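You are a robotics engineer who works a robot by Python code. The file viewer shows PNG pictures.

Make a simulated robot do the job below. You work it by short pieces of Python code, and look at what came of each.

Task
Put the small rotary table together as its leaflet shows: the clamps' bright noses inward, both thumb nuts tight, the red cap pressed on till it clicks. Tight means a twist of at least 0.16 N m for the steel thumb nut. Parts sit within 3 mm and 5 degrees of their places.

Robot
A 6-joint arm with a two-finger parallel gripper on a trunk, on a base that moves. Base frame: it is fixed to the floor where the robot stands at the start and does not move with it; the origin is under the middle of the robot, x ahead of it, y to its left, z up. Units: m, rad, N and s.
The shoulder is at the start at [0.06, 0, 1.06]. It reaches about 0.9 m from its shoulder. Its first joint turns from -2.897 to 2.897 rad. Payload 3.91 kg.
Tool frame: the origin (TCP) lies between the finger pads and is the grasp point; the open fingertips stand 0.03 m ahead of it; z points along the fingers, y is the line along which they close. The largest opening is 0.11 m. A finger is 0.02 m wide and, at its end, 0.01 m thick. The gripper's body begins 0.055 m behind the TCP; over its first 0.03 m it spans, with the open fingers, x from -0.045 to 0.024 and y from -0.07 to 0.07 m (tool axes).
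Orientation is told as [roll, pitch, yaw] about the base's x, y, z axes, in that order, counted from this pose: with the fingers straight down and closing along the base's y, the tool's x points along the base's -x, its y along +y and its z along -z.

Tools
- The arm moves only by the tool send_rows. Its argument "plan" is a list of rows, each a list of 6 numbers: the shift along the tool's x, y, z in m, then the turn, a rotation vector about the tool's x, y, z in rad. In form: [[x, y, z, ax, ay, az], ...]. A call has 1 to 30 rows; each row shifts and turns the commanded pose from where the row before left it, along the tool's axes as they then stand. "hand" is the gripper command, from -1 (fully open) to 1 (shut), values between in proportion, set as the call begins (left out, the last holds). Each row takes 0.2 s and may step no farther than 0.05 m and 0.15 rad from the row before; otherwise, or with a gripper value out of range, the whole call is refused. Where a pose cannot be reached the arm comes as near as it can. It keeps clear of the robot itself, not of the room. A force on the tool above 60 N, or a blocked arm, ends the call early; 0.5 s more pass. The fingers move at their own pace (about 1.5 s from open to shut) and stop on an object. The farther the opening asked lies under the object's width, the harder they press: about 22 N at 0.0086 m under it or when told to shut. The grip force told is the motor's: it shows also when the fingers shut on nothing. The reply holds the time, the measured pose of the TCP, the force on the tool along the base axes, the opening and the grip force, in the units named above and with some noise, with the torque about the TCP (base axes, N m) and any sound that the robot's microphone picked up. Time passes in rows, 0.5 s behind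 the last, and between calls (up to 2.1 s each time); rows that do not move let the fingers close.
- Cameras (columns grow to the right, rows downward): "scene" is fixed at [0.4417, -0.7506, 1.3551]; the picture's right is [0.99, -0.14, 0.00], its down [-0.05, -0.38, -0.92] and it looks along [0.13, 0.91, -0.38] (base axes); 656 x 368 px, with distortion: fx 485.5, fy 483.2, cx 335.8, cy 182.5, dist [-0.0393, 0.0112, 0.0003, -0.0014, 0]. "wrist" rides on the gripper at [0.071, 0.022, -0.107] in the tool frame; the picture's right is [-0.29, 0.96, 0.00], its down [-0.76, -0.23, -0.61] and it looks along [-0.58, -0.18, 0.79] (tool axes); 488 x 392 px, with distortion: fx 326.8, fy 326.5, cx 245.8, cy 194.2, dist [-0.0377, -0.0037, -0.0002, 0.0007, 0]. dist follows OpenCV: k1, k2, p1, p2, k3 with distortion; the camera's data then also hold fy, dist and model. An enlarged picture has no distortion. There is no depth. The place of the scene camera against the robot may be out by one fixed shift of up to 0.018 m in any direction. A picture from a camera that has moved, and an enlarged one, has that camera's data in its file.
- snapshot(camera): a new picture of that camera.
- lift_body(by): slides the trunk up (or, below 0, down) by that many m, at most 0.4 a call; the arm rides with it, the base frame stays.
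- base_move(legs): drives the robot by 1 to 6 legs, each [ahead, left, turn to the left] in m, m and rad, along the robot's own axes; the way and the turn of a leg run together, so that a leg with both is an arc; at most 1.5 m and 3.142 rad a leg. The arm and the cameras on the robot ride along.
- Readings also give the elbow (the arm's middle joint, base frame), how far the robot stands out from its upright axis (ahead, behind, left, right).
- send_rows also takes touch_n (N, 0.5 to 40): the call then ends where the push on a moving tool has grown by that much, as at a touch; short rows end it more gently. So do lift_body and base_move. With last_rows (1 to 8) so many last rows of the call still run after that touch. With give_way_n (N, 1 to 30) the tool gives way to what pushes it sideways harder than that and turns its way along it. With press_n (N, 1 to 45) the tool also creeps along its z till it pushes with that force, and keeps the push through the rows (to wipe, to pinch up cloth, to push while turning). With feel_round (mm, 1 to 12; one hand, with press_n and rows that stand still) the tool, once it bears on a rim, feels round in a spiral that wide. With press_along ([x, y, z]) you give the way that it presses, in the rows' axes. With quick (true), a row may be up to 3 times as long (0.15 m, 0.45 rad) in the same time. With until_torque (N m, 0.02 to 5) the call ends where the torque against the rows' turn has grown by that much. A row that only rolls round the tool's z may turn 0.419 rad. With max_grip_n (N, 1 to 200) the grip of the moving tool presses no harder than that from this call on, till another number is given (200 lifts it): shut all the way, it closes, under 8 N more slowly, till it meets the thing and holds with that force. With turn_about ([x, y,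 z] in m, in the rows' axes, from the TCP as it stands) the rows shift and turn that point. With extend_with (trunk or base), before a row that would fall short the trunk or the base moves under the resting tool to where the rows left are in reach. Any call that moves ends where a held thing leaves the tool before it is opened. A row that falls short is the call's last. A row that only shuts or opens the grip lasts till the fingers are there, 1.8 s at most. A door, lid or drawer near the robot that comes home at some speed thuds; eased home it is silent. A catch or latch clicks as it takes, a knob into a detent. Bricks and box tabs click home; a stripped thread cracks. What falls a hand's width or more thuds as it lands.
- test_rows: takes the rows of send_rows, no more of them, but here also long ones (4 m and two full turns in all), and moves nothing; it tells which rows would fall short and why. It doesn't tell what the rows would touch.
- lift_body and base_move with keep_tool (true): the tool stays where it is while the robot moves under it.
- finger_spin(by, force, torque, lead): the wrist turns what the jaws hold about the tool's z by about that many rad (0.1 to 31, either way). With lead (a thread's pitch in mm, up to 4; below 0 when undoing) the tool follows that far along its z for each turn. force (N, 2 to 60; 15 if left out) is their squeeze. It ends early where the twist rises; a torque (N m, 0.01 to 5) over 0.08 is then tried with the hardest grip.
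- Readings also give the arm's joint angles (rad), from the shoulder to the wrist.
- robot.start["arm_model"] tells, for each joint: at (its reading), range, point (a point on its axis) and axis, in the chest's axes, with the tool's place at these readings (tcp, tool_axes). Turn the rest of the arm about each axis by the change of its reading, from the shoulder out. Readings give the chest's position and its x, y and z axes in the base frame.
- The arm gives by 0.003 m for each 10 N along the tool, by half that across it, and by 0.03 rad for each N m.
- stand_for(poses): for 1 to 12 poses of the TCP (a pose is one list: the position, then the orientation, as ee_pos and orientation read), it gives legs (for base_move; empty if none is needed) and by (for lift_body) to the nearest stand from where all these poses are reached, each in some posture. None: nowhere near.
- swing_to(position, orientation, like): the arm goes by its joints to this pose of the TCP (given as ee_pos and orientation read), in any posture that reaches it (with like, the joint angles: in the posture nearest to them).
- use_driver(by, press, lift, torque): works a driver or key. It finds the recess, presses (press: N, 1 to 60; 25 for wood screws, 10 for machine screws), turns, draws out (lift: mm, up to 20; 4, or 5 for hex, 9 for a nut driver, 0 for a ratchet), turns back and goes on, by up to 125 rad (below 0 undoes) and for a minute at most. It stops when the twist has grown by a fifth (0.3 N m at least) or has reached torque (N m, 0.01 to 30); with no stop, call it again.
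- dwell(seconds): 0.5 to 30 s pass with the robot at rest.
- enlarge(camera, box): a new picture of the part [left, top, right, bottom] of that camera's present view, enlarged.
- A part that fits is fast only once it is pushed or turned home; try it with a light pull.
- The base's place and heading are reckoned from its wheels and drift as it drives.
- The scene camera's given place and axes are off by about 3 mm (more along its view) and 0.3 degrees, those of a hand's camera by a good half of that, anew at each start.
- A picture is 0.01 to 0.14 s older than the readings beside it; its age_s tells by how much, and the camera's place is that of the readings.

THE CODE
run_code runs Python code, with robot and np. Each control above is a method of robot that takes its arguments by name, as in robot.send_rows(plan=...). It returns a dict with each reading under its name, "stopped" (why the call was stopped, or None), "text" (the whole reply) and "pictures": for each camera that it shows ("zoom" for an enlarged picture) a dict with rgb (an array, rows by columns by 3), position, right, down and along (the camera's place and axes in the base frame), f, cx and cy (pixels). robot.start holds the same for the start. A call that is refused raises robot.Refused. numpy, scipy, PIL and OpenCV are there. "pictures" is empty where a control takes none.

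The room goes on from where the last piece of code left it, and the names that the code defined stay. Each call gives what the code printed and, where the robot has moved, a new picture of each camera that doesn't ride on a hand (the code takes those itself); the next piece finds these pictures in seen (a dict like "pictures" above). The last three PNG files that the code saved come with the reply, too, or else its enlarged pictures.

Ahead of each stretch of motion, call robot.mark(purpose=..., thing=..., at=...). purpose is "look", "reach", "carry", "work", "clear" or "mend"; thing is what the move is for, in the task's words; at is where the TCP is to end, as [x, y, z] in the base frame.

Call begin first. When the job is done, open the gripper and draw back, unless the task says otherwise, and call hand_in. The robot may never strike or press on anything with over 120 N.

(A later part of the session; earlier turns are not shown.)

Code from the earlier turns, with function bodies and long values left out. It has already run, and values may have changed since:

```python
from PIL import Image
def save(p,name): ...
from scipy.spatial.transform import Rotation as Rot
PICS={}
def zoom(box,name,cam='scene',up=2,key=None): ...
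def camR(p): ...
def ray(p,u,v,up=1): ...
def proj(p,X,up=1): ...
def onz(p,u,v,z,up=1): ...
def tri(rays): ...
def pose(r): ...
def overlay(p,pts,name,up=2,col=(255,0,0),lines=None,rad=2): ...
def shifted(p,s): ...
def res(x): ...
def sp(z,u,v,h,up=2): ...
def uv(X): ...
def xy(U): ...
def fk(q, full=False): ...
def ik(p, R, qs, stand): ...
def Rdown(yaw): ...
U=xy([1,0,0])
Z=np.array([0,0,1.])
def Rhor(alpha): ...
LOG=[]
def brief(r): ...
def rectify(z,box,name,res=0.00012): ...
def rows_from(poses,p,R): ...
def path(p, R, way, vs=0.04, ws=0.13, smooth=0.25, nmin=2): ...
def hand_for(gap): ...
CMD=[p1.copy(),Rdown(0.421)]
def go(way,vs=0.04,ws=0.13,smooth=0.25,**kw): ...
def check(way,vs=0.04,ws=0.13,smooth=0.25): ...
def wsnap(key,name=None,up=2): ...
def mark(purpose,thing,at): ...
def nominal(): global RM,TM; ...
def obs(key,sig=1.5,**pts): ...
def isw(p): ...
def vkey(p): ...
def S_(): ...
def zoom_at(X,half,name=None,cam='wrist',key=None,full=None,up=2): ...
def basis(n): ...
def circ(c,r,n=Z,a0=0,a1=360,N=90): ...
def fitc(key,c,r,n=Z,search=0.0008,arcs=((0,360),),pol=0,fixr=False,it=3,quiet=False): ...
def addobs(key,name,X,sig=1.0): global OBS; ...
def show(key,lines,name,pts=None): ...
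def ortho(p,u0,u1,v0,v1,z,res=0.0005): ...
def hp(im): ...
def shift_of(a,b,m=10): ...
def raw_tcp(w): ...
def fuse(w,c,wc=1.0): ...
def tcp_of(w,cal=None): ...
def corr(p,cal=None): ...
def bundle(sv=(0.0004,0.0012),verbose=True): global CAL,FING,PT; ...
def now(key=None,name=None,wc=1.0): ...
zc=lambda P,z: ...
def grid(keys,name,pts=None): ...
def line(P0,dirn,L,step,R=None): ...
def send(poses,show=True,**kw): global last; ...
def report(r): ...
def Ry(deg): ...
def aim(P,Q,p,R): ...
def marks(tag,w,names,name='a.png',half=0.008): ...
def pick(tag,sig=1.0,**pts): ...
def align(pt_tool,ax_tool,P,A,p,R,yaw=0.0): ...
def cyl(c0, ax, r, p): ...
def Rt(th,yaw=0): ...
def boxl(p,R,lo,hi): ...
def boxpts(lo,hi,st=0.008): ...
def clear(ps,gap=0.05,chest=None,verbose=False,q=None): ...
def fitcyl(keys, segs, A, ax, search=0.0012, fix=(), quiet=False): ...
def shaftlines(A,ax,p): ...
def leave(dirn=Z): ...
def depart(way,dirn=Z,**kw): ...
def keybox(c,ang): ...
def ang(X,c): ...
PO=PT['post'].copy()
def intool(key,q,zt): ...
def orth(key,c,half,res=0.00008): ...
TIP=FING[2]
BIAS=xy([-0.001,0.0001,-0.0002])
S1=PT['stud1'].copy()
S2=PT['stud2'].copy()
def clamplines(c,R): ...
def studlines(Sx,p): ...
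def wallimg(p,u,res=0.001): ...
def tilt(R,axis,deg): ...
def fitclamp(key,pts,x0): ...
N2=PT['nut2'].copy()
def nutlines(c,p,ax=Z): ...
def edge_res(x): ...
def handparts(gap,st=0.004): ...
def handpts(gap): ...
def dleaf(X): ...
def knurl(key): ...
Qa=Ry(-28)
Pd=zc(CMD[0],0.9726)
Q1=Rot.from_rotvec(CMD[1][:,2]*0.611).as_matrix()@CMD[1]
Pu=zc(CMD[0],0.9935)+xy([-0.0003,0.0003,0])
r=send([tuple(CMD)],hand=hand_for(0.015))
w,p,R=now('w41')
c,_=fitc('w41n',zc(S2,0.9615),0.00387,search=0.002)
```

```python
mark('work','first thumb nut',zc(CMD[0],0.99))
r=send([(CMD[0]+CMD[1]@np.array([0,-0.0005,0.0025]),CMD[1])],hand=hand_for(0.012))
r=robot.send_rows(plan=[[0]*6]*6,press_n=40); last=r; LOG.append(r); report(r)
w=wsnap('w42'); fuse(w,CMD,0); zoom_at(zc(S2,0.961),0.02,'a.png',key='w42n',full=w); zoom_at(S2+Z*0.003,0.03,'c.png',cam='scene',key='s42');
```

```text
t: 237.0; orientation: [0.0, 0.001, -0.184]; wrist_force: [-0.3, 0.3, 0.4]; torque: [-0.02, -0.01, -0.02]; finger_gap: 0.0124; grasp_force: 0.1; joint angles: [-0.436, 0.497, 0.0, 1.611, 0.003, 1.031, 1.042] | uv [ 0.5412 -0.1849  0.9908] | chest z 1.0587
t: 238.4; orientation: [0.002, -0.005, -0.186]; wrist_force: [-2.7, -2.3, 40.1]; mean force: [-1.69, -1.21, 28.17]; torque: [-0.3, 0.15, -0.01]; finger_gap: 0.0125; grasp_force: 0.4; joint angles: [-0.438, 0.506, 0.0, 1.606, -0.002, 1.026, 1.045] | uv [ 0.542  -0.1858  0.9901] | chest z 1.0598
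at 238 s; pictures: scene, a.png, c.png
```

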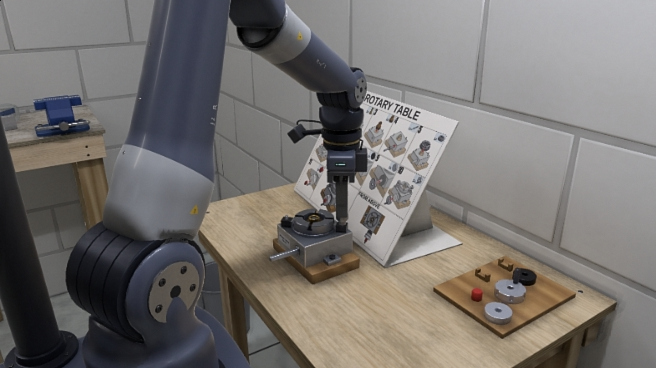

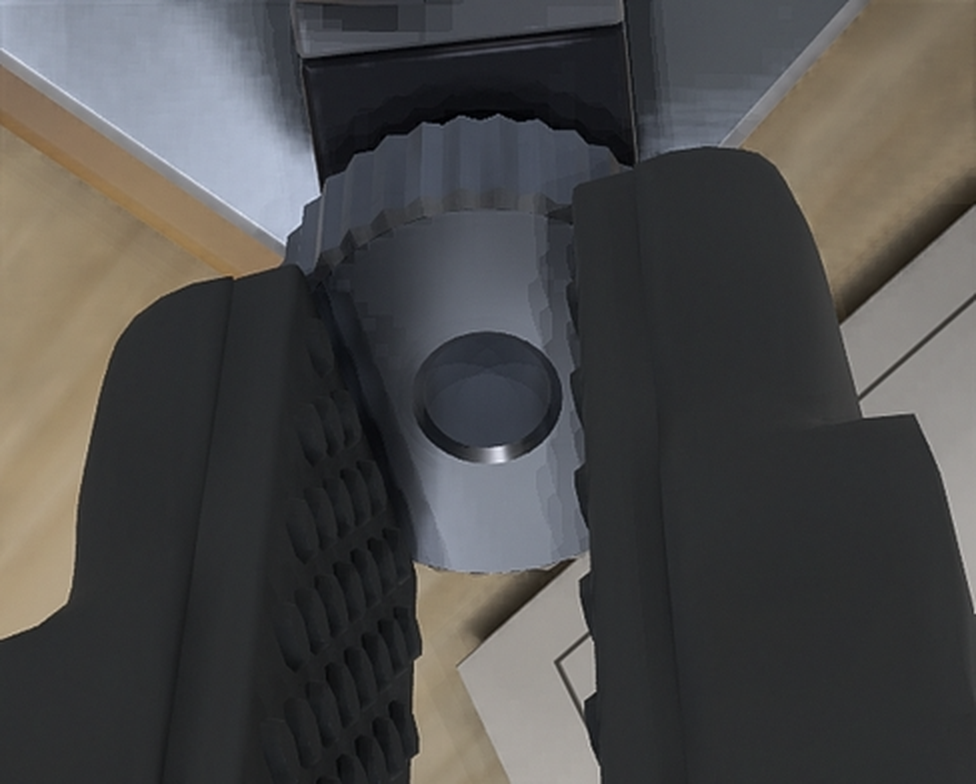

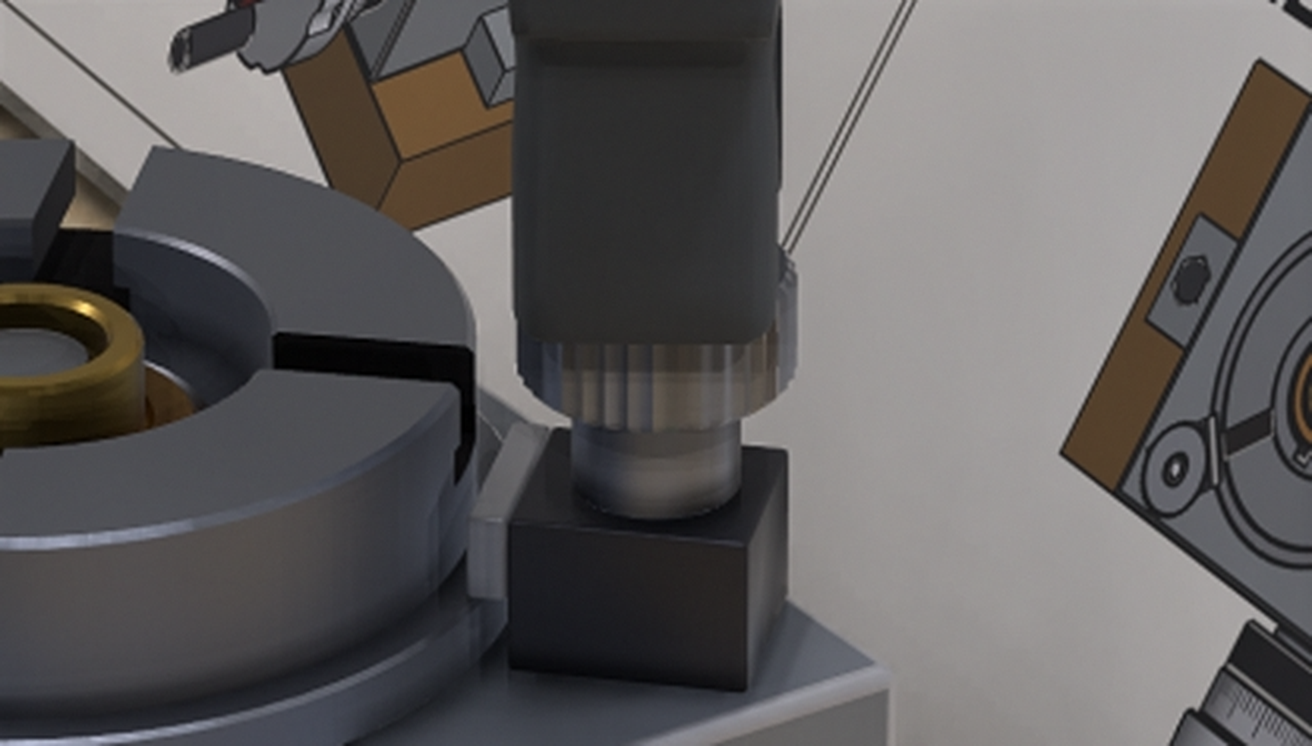

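```python
r=robot.send_rows(plan=[[0,0,0,0,0,0.0611]]*13,press_n=45,until_torque=0.2); last=r; LOG.append(r); report(r)
w=wsnap('w43'); fuse(w,CMD,0); zoom_at(zc(S2,0.961),0.02,'b.png',key='w43n',full=w); zoom_at(S2+Z*0.003,0.03,'c.png',cam='scene',key='s43')
Image.fromarray(np.vstack([knurl(k) for k in('w41n','w42n','w43n')])).save('a.png')
```

```text
t: 239.2; orientation: [0.004, -0.005, -0.191]; wrist_force: [-1.1, 1.6, 3.6]; torque: [0.0, 0.05, 0.01]; finger_gap: 0.012; grasp_force: 0.0; joint angles: [-0.44, 0.503, 0.0, 1.604, -0.005, 1.03, 1.054]; stopped in row 2: the torque grew by the amount asked; the commanded pose is now the measured one | uv [ 0.5433 -0.1853  0.9892] | chest z 1.0592
at 239 s; pictures: scene, b.png, c.png, a.png
```

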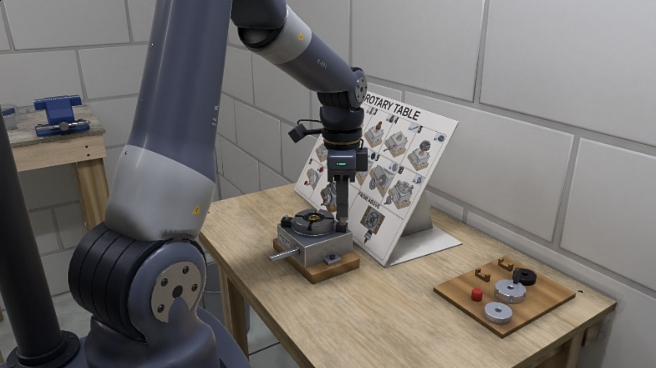

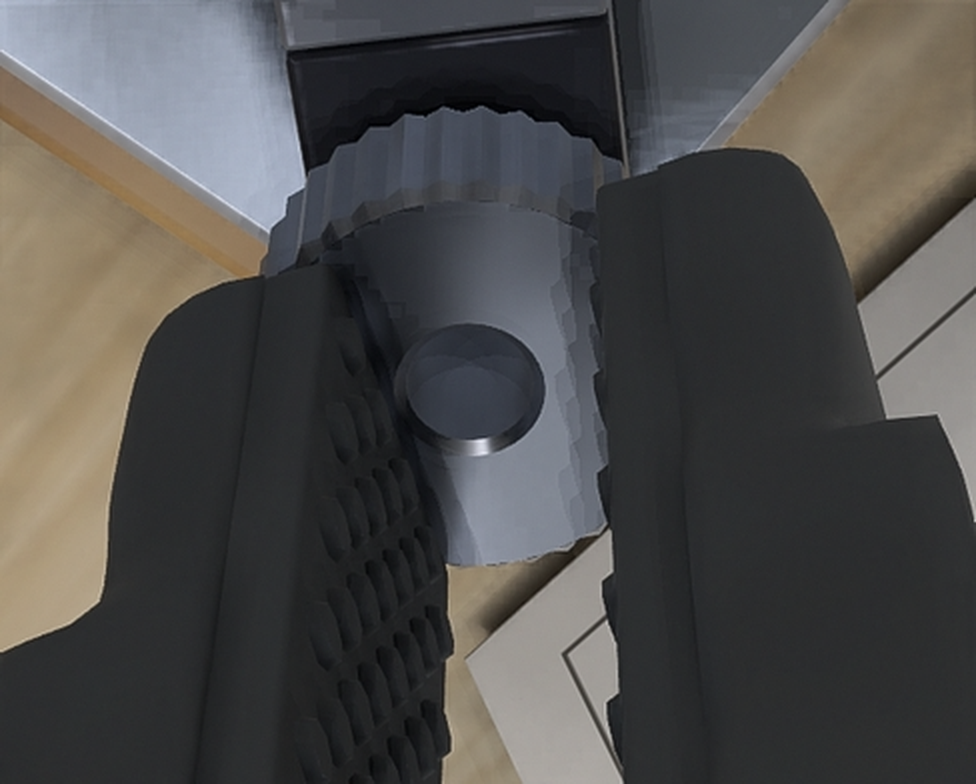

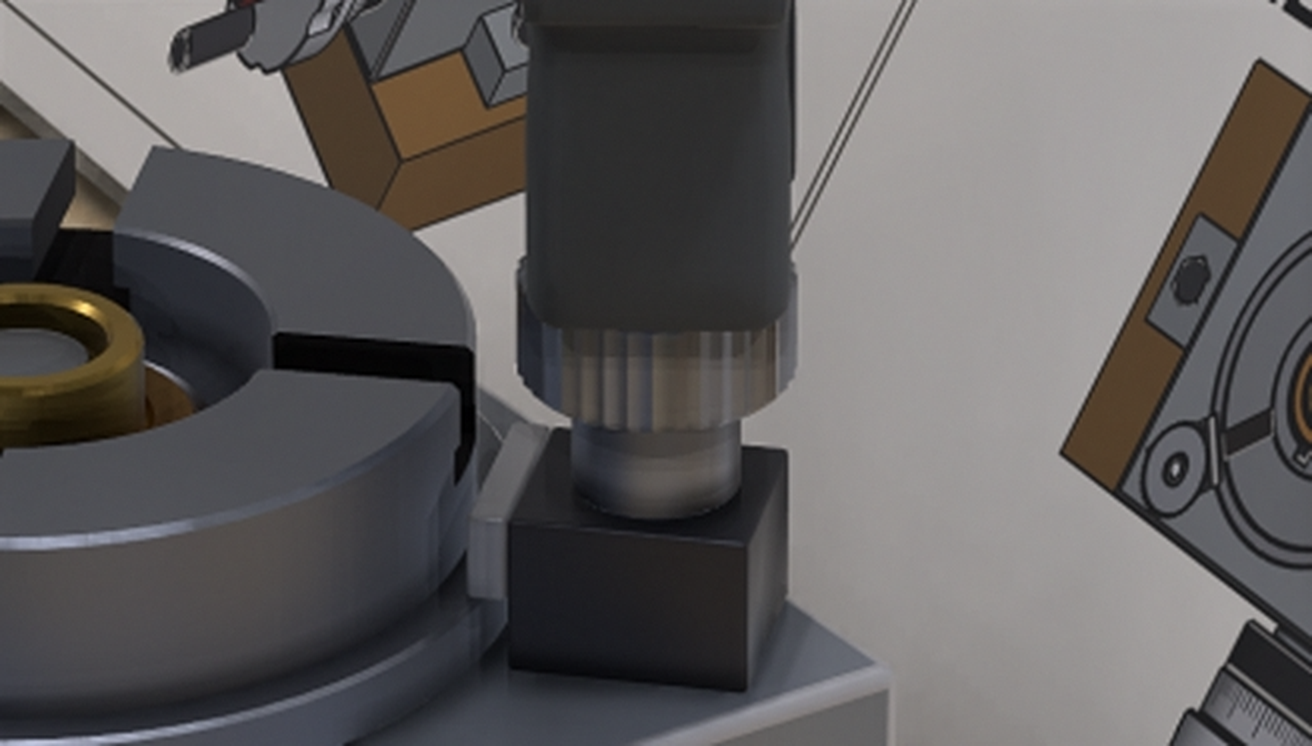

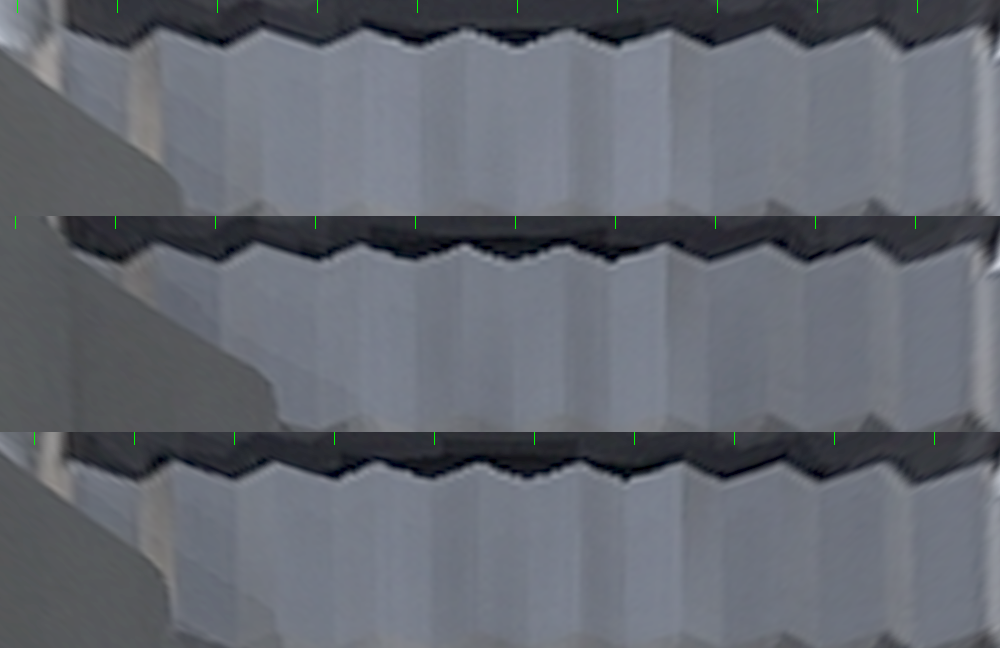

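```python
def nutoff(key,zt=0.0284):
    c,_=fitc(key,zc(S2,0.9615) if NUTAT==2 else zc(S1,0.9615),0.00387,search=0.003,quiet=True,it=4); return intool(key,proj(corr(PICS[key]),c,2)[0],zt)
NUTAT=2
print(nutoff('w42n'),nutoff('w43n')); o=nutoff('w43n')
rows=[[float(o[0]),float(o[1]),-0.001,0,0,0]]
r=robot.send_rows(plan=rows); last=r
r=robot.send_rows(plan=[[0]*6]*5+[[0,0,0,0,0,0.005]]*25,press_n=45,until_torque=0.25); last=r; LOG.append(r); report(r)
w=wsnap('w44'); fuse(w,CMD,0); zoom_at(zc(S2,0.961),0.02,'b.png',key='w44n',full=w); zoom_at(S2+Z*0.003,0.03,'c.png',cam='scene',key='s44')
Image.fromarray(np.vstack([knurl(k) for k in('w43n','w44n')])).save('a.png')
```

```text
[-0.0003 -0.0003  0.0284] [ 0.001  -0.0021  0.0284]
t: 242.2; orientation: [0.002, -0.012, -0.196]; wrist_force: [0.3, 1.3, 3.4]; torque: [0.05, 0.05, 0.0]; finger_gap: 0.0121; grasp_force: 0.0; joint angles: [-0.443, 0.499, 0.0, 1.609, -0.01, 1.026, 1.065]; stopped in row 9: the torque grew by the amount asked; the commanded pose is now the measured one | uv [ 0.5443 -0.1833  0.9901] | chest z 1.0588
at 242 s; pictures: scene, b.png, c.png, a.png
```

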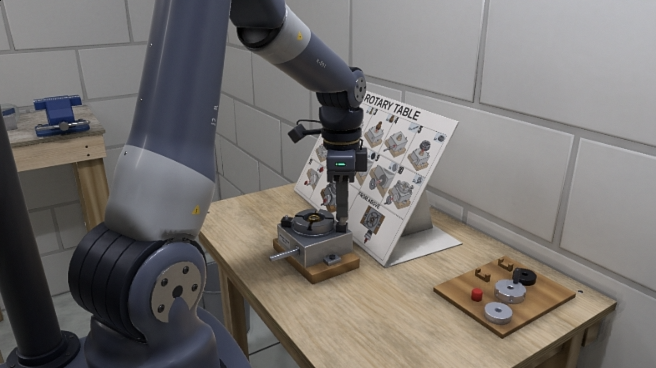

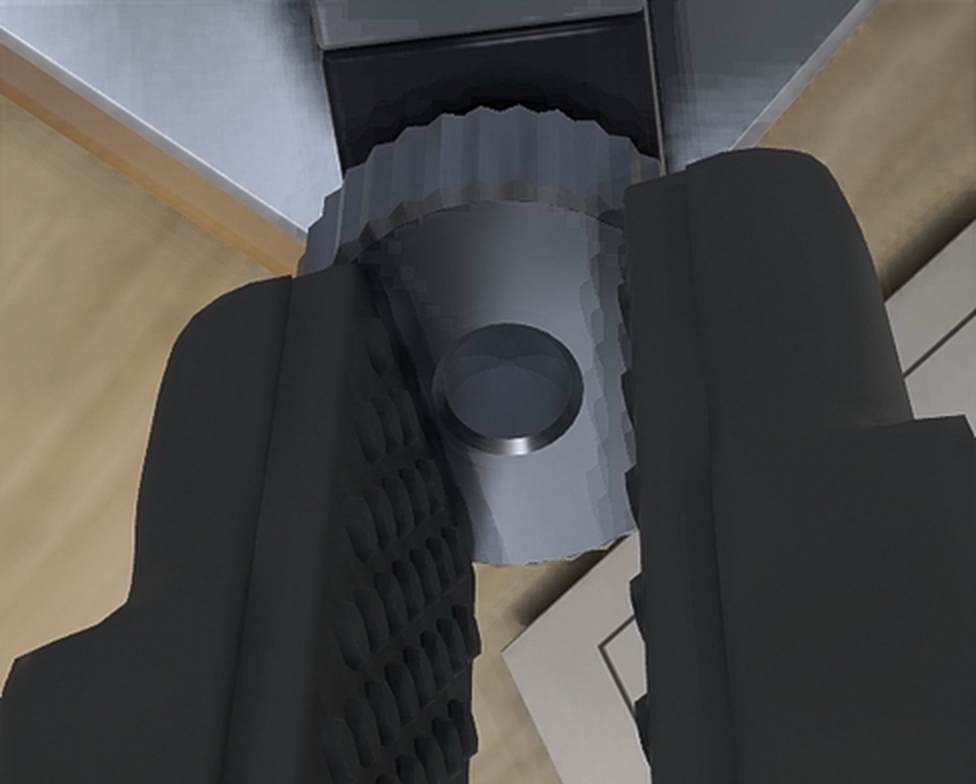

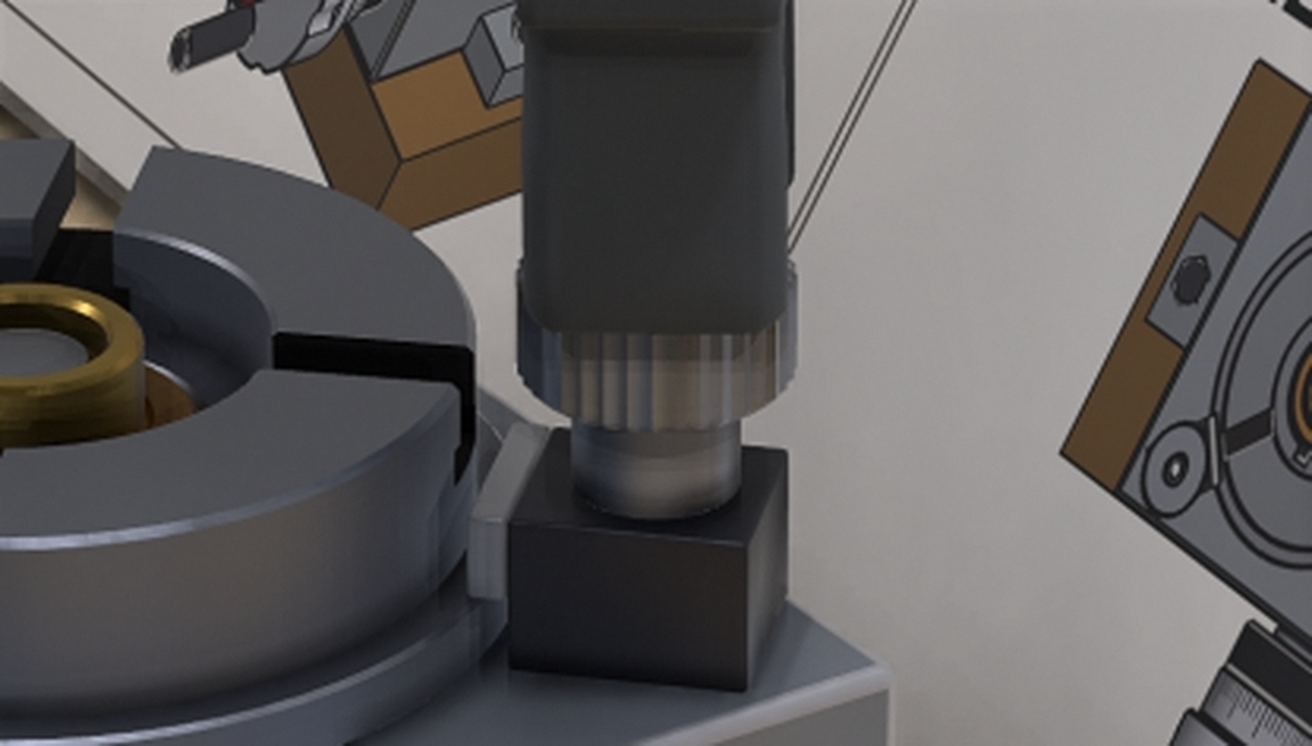

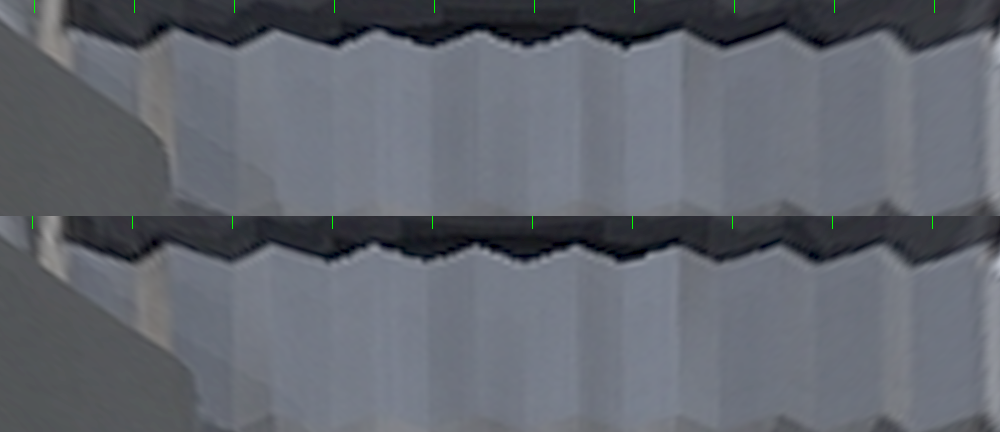

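```python
p,R=tcp_of(w); CMD[0],CMD[1]=p-BIAS,pose(last)[1]
mark('clear','first thumb nut',CMD[0]+Z*0.02)
QN2=Ry(30); GN2=zc(N2,0.8814-0.0085+TIP)
way=[(CMD[0]+Z*0.018,CMD[1]),(xy([0.542,-0.07,1.0]),Ry(10)),(GN2+Z*0.06,QN2),(GN2+Z*0.035,QN2)]
ps=path(*CMD,way,vs=0.03,ws=0.14); clear(ps+[(GN2,QN2)],0.036,verbose=True)
mark('reach','second thumb nut',GN2)
r=send(ps,hand=hand_for(0.036))
w,p,R=now('w45'); zoom_at(N2,0.02,'b.png',key='w45n',full=w); zoom_at(PO-Z*0.0,0.05,'c.png',cam='scene',key='s45');
c,_=fitc('w45n',N2,0.00387,search=0.002,it=4)
```

```text
[ 0.5449 -0.184   0.9986] [-0.44  0.49  1.59 -0.01  1.05  1.07] [0.076 0.167 0.266 0.109 0.   ]
[ 0.5446 -0.1723  1.0047] [-0.47  0.49  1.57 -0.01  1.08  1.01] [0.082 0.171 0.267 0.115 0.   ]
[ 0.5442 -0.1554  1.006 ] [-0.5   0.51  1.54 -0.01  1.09  0.92] [0.086 0.173 0.267 0.116 0.   ]
[ 0.5437 -0.1369  1.0047] [-0.54  0.53  1.51 -0.01  1.1   0.83] [0.09  0.173 0.268 0.115 0.   ]
[ 0.5432 -0.1183  1.0034] [-0.57  0.55  1.48 -0.    1.11  0.73] [0.094 0.174 0.269 0.114 0.   ]
[ 0.5428 -0.0998  1.0021] [-0.61  0.58  1.44 -0.    1.12  0.63] [0.096 0.175 0.272 0.113 0.   ]
[ 0.5426 -0.0809  0.9998] [-0.64  0.61  1.4  -0.    1.13  0.54] [0.093 0.175 0.271 0.11  0.   ]
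[ 0.5437 -0.0608  0.9925] [-0.67  0.65  1.36 -0.    1.13  0.44] [0.087 0.172 0.268 0.103 0.   ]
[ 0.5463 -0.0393  0.9799] [-0.7   0.71  1.31 -0.    1.13  0.34] [0.078 0.165 0.265 0.09  0.   ]
[ 0.5489 -0.0212  0.9632] [-0.72  0.76  1.27 -0.    1.11  0.25] [0.067 0.155 0.262 0.074 0.   ]
[ 0.5503 -0.011   0.9449] [-0.74  0.81  1.25 -0.    1.09  0.21] [0.056 0.146 0.261 0.055 0.   ]
[ 0.5503 -0.011   0.9363] [-0.74  0.82  1.25 -0.    1.07  0.21] [0.052 0.141 0.261 0.047 0.   ]
[ 0.5503 -0.011   0.9013] [-0.74  0.88  1.27 -0.    0.99  0.21] [0.035 0.124 0.261 0.012 0.   ]
13 rows; clear: leaflet-hand 0.035 leaflet-forearm 0.124 wall 0.261 table 0.012 ikerr 0.0000 q end [-0.74  0.88  1.27 -0.    0.99  0.21]
t: 245.0; orientation: [0.002, 0.003, 0.95]; wrist_force: [-0.1, -0.9, 0.3]; torque: [-0.03, -0.02, -0.02]; finger_gap: 0.036; grasp_force: 0.1; joint angles: [-0.738, 0.817, 0.0, 1.264, 0.003, 1.059, 0.206] | uv [ 0.5486 -0.011   0.9357] | chest z 1.0601
tcp uv [ 0.5489 -0.0112  0.9356] vs cmd mm [-1.4222 -0.2515 -0.6939] rot mrad [-0.5484  3.9147 -0.7073]
w45n c [551.0718 -11.0222 881.3432] r 3.46 inl 0.78
at 245 s; pictures: scene, b.png, c.png
```

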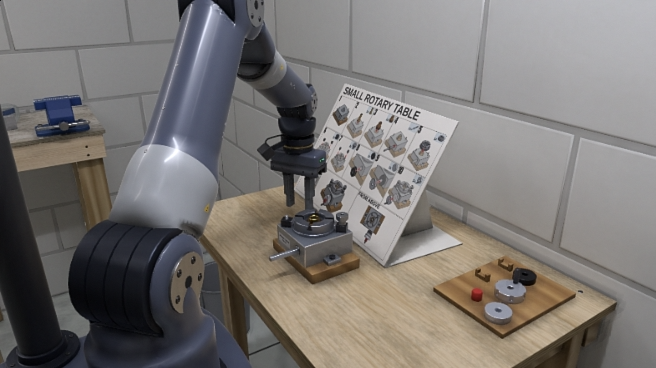

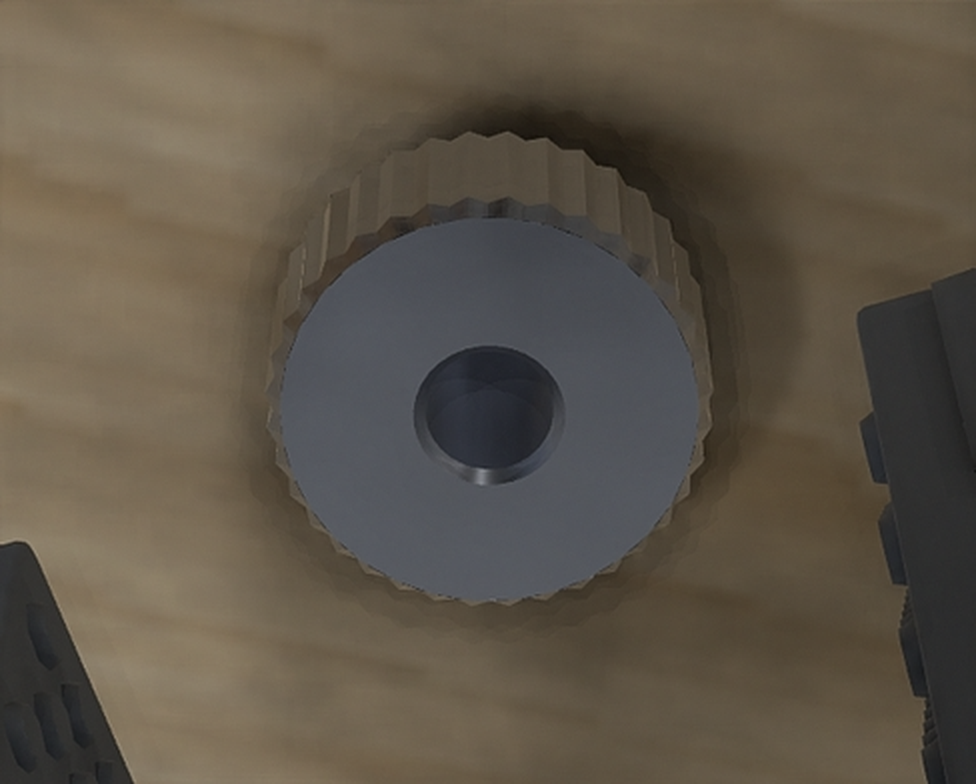

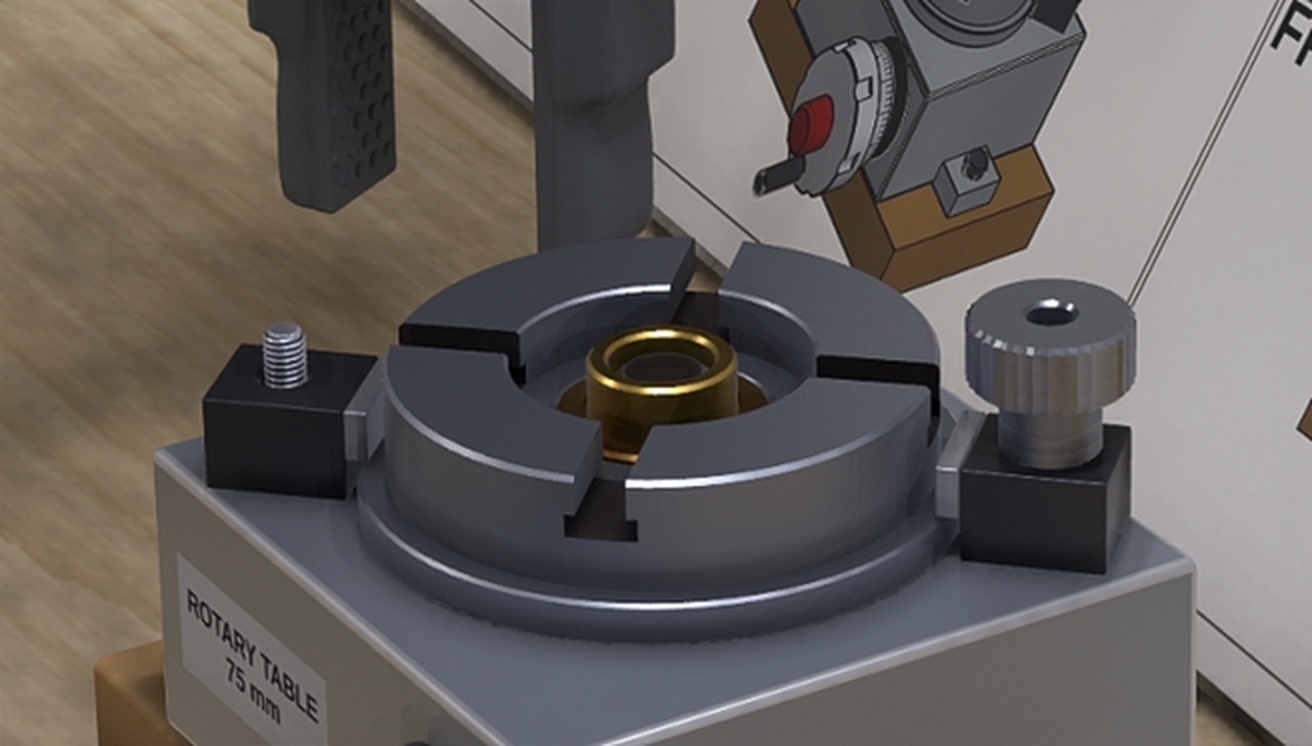

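```python
c0=onz(corr(PICS['w45n']),489.5,413,0.8814,2); print(uv(c0))
c1,r1=fitc('w45n',c0,0.0107,search=0.0012); c2,r2=fitc('w45n',c0,0.00387,search=0.0008)
show('w45n',[circ(c1,r1),circ(c2,r2)],'a.png')
```

```text
[ 0.5514 -0.0109  0.8814]
w45n c [551.5998 -10.884  881.4   ] r 10.77 inl 0.76
w45n c [551.5171 -10.8805 881.4   ] r 3.90 inl 0.96
at 245 s; pictures: a.png
```

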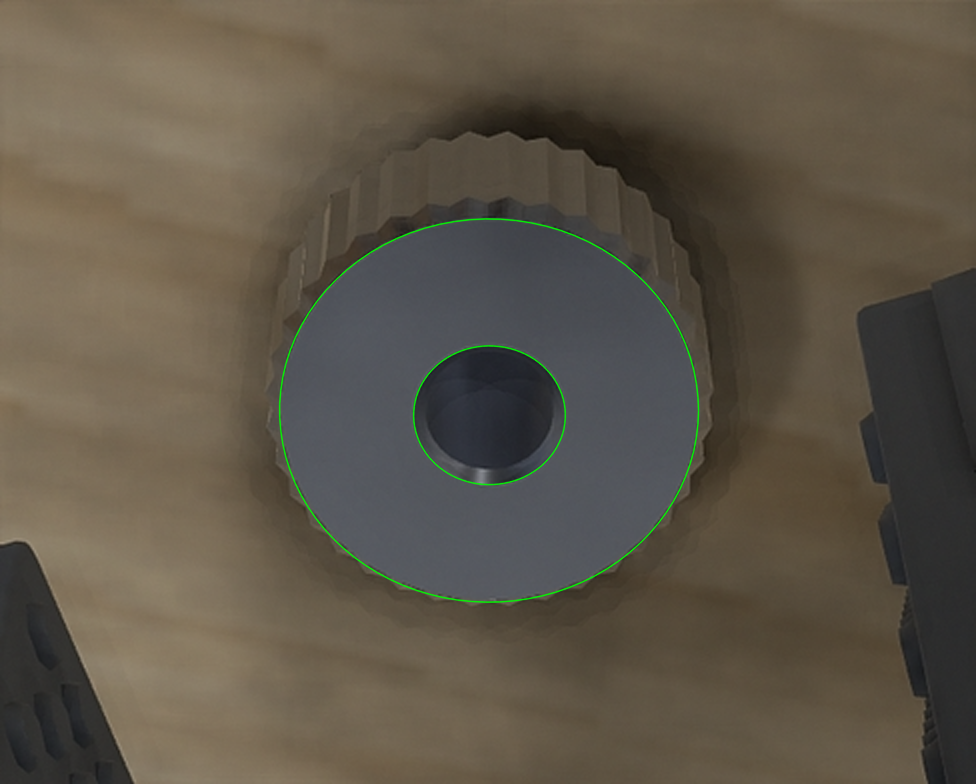

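```python
N2=c2.copy()
GN2=zc(N2,0.8814-0.0085+TIP)
Pn,Qn=aim(GN2,Ry(30),p,R)
mark('reach','second thumb nut',GN2)
r=go([(Pn,Qn)],vs=0.015)
w,p,R=now('w46')
z=zoom_at(N2,0.02,None,key='w46n',full=w)
c,rr=fitc('w46n',N2,0.00387,search=0.0015,it=4)
print('in tool',R.T@(c-p)*1000)
show('w46n',[circ(c,rr),circ(c,0.0107)],'a.png')
```

```text
t: 246.2; orientation: [0.001, 0.001, 0.949]; wrist_force: [-1.1, 1.2, 0.0]; torque: [-0.01, -0.02, -0.03]; finger_gap: 0.036; grasp_force: 0.0; joint angles: [-0.735, 0.876, 0.0, 1.272, 0.003, 0.993, 0.204] | uv [ 0.5513 -0.0112  0.9019] | chest z 1.0601
tcp uv [ 0.5514 -0.0111  0.9014] vs cmd mm [-1.5721 -0.4877 -0.5386] rot mrad [-0.955   7.7928 -3.2588]
w46n c [550.7329 -11.2655 881.4   ] r 3.41 inl 0.73
in tool [ 0.5724  0.1284 20.0209]
at 246 s; pictures: scene, a.png
```

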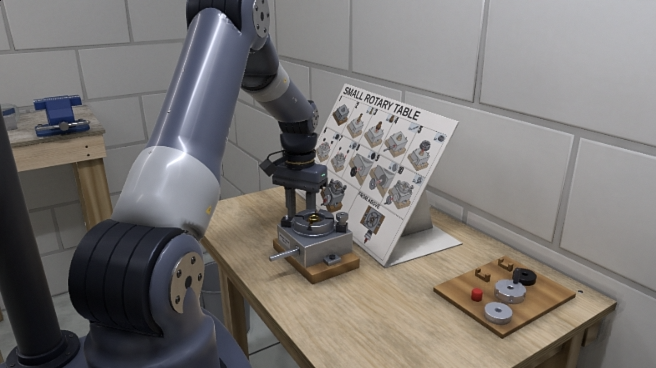

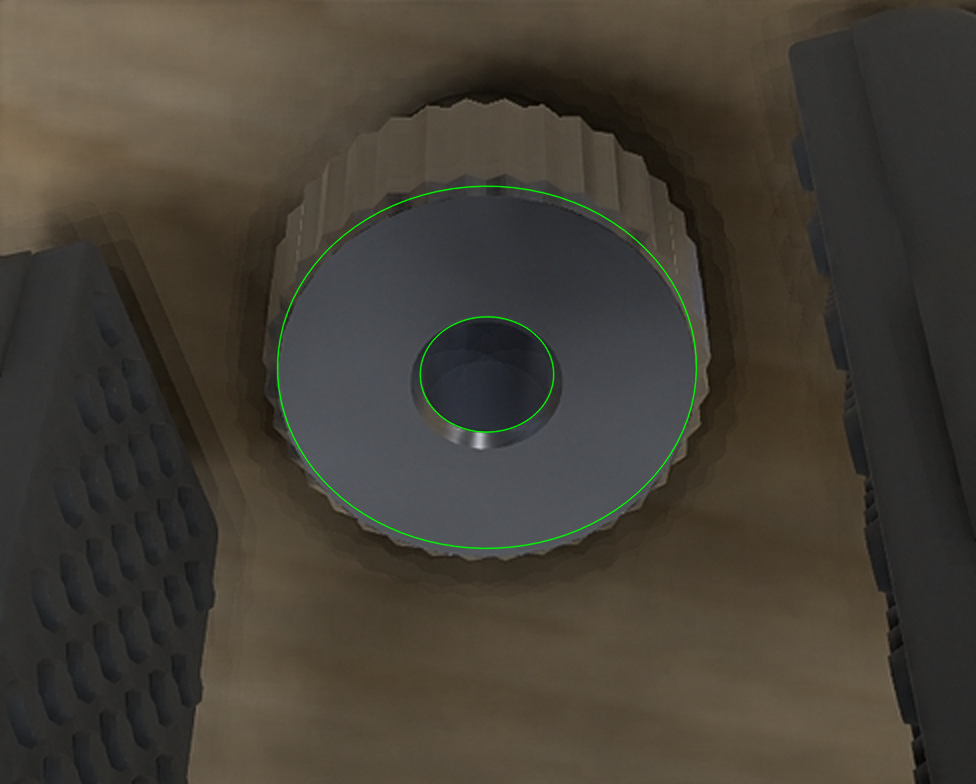

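```python
r=send([tuple(CMD)],hand=1.0)
w,p,R=now('w47')
z=zoom_at(N2,0.02,None,key='w47n',full=w)
c,rr=fitc('w47n',onz(corr(z),487,382,0.8814,2),0.0107,search=0.0008,it=4)
c,rr=fitc('w47n',c,0.00387,search=0.0004,it=3)
NT2=R.T@(c-p); print('in tool',NT2*1000)
show('w47n',[circ(c,rr),circ(c,0.0107)],'a.png')
```

```text
t: 246.9; orientation: [-0.006, 0.001, 0.949]; wrist_force: [-0.1, 0.2, 0.8]; mean force: [-0.03, 0.22, 0.06]; torque: [-0.01, 0.06, 0.0]; finger_gap: 0.0214; grasp_force: 21.8; joint angles: [-0.738, 0.876, 0.0, 1.274, -0.007, 0.991, 0.215] | uv [ 0.5512 -0.011   0.9022] | chest z 1.0601
tcp uv [ 0.5515 -0.011   0.9017] vs cmd mm [-1.4517 -0.3239 -0.2938] rot mrad [-3.5472 -0.8411 -3.1112]
w47n c [551.489  -11.1716 881.4   ] r 10.79 inl 0.75
w47n c [551.4118 -11.2213 881.4   ] r 3.89 inl 0.95
in tool [ 0.206  -0.0812 20.2643]
at 247 s; pictures: scene, a.png
```

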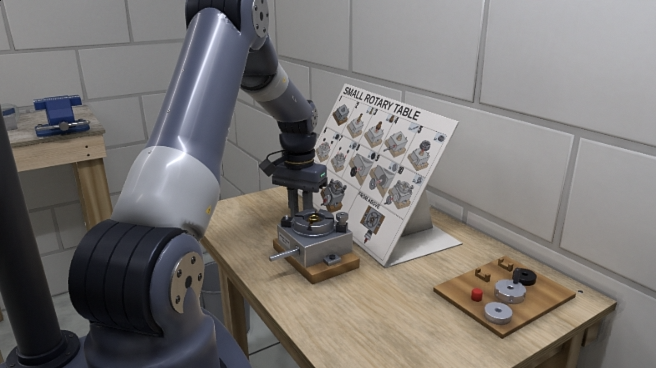

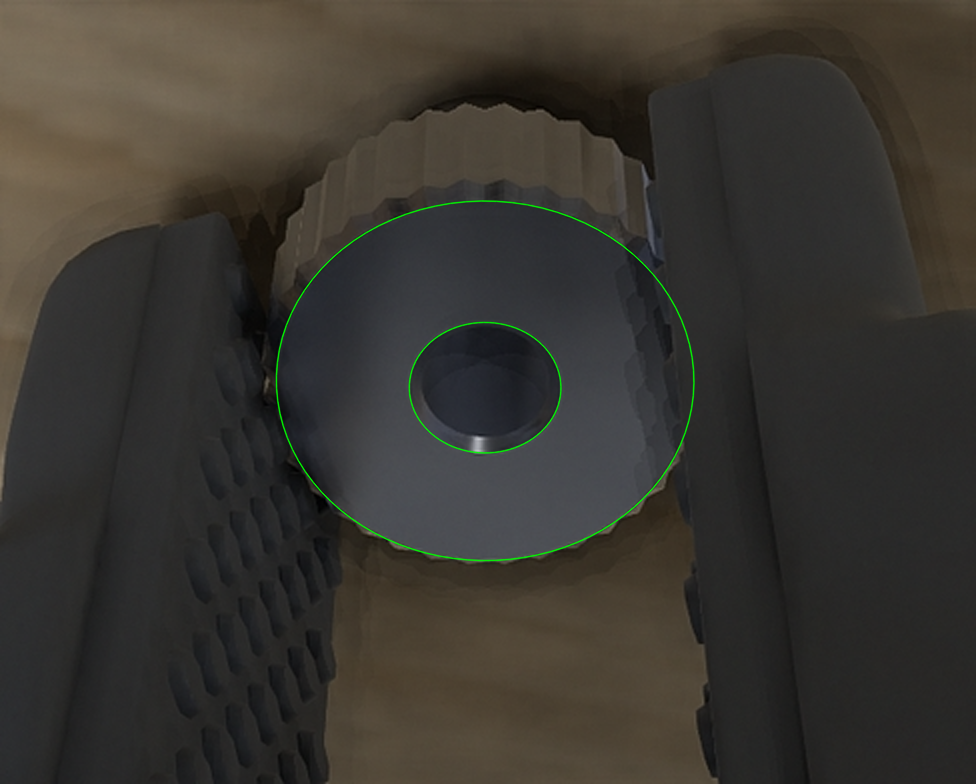

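```python
Rt=Ry(108); 
PA=zc(S1,0.948+0.004+0.0203)-Rt@NT2
way=[(zc(CMD[0],0.965),Ry(38)),(zc(CMD[0]*0.35+0.65*PA,1.012),Ry(80)),(zc(PA-BIAS,1.012),Rt),(PA-BIAS,Rt)]
ps=path(*CMD,way,0.035,0.13,0.2)
clear(ps,0.022)
for P,Q in ps: print(uv(P+Q@(NT2+[0,0,0.0203])))
```

```text
14 rows; clear: leaflet-hand 0.041 leaflet-forearm 0.128 wall 0.258 table 0.023 ikerr 0.0000 q end [-0.69  0.44  1.69 -0.    1.01 -1.2 ]
[ 0.5529 -0.0108  0.8718]
[ 0.5527 -0.011   0.901 ]
[ 0.5489 -0.0153  0.9241]
[ 0.5404 -0.025   0.9347]
[ 0.531  -0.0358  0.9426]
[ 0.5215 -0.0466  0.9505]
[ 0.512  -0.0575  0.9584]
[ 0.5025 -0.0682  0.9661]
[ 0.4939 -0.0782  0.9707]
[ 0.4863 -0.0872  0.9714]
[ 0.4789 -0.0959  0.9714]
[ 0.4717 -0.1045  0.9706]
[ 0.4669 -0.1101  0.9625]
[ 0.4668 -0.1102  0.9522]
at 247 s; pictures: none, as the robot has not moved
```

```python
mark('carry','second thumb nut',PA)
r=send(ps)
w,p,R=now('w48')
z=zoom_at(zc(S1,0.955),0.028,None,key='w48n',full=w)
top=p+R@NT2
show('w48n',nutlines(top,corr(z),-R[:,2])+studlines(S1,corr(z)),'a.png')
z=zoom_at(zc(S1,0.955),0.03,None,cam='scene',key='s48')
show('s48',nutlines(top,corr(z),-R[:,2])+studlines(S1,corr(z)),'b.png')
print('nut bottom',uv(p+R@(NT2+[0,0,0.0203])),'stud',uv(S1))
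```

```text
t: 250.1; orientation: [0.004, -0.001, 2.31]; wrist_force: [0.5, 0.1, -0.2]; torque: [-0.03, 0.01, 0.0]; finger_gap: 0.0214; grasp_force: 22.0; joint angles: [-0.693, 0.44, 0.0, 1.696, 0.002, 1.007, -1.197] | uv [ 0.4642 -0.1104  0.9921] | chest z 1.0601
tcp uv [ 0.4647 -0.1107  0.9922] vs cmd mm [-1.9578 -0.7314 -0.5994] rot mrad [-2.7704  2.9205 -1.8625]
nut bottom [ 0.4647 -0.111   0.9516] stud [ 0.4658 -0.1101  0.9481]
at 250 s; pictures: scene, a.png, b.png
```

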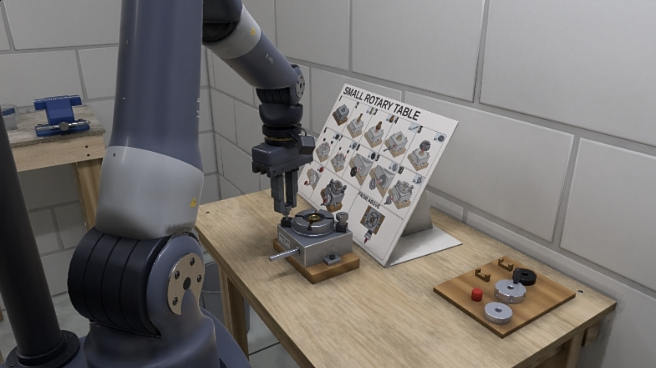

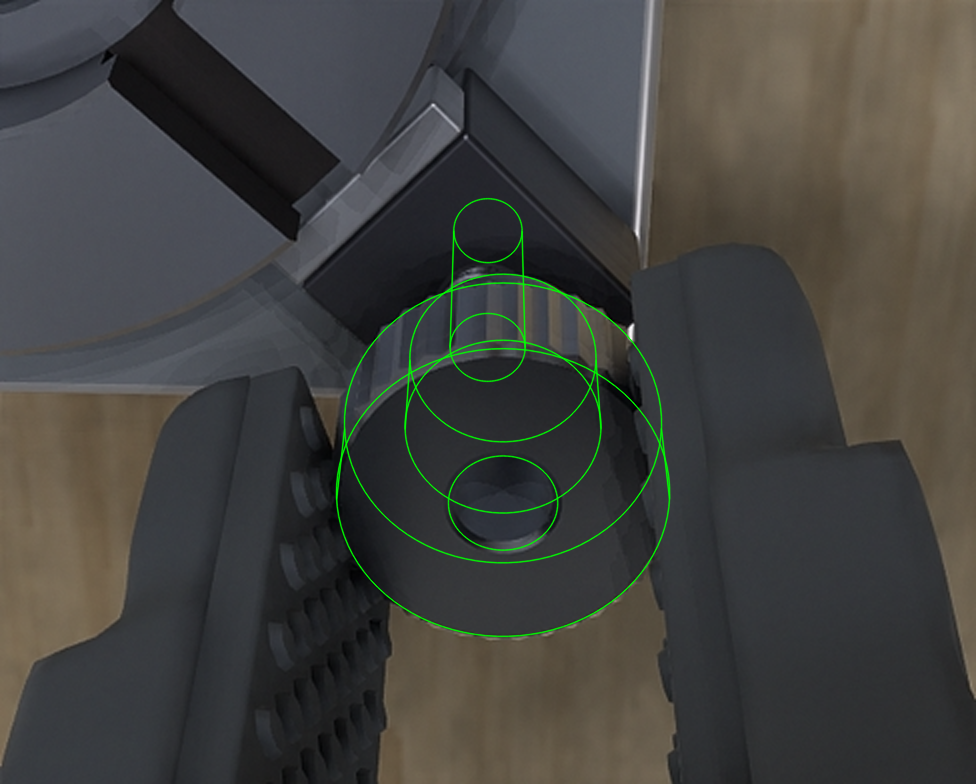

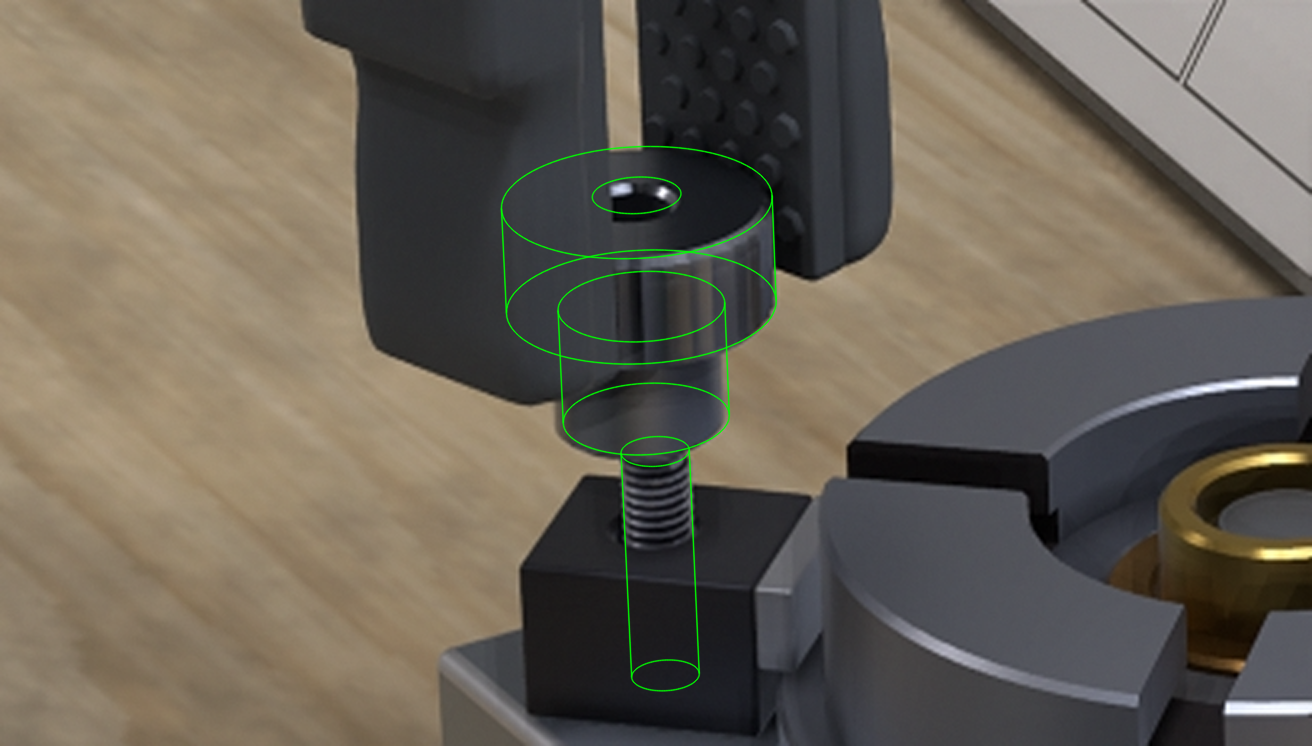

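```python
Pn,Qn=align(NT2+[0,0,0.0203],np.array([0,0,1.]),zc(S1,0.9495)+0.0002*U,-Z,p,R)
print(uv(Pn)-uv(CMD[0]))
mark('carry','second thumb nut',zc(S1,0.9864))
ps=[(Pn,Qn)]+line(Pn,-Z,0.0065,0.0013,Qn)
r=send(ps,touch_n=3)
w,p,R=now('w49')
z=zoom_at(zc(S1,0.955),0.03,None,cam='scene',key='s49')
top=p+R@NT2
show('s49',nutlines(top,corr(z),-R[:,2])+studlines(S1,corr(z)),'b.png')
print('nut bottom',uv(p+R@(NT2+[0,0,0.0203])),'stud',uv(S1))
```

```text
[ 0.0012  0.0008 -0.0021]
t: 251.8; orientation: [-0.005, -0.002, 2.31]; wrist_force: [0.6, 0.7, -0.8]; torque: [0.01, -0.04, 0.01]; finger_gap: 0.0214; grasp_force: 22.0; joint angles: [-0.693, 0.45, 0.0, 1.702, 0.003, 0.983, -1.199]; stopped in row 6: the force on the tool changed by as much as was asked; the commanded pose now lies on the row's line, as far along as the tool got | uv [ 0.4668 -0.1086  0.9857] | chest z 1.0601
tcp uv [ 0.4666 -0.109   0.986 ] vs cmd mm [-1.2932  0.1388  0.0549] rot mrad [ 3.0391  1.8807 -1.4074]
nut bottom [ 0.4668 -0.109   0.9454] stud [ 0.4658 -0.1101  0.9481]
at 252 s; pictures: scene, b.png
```

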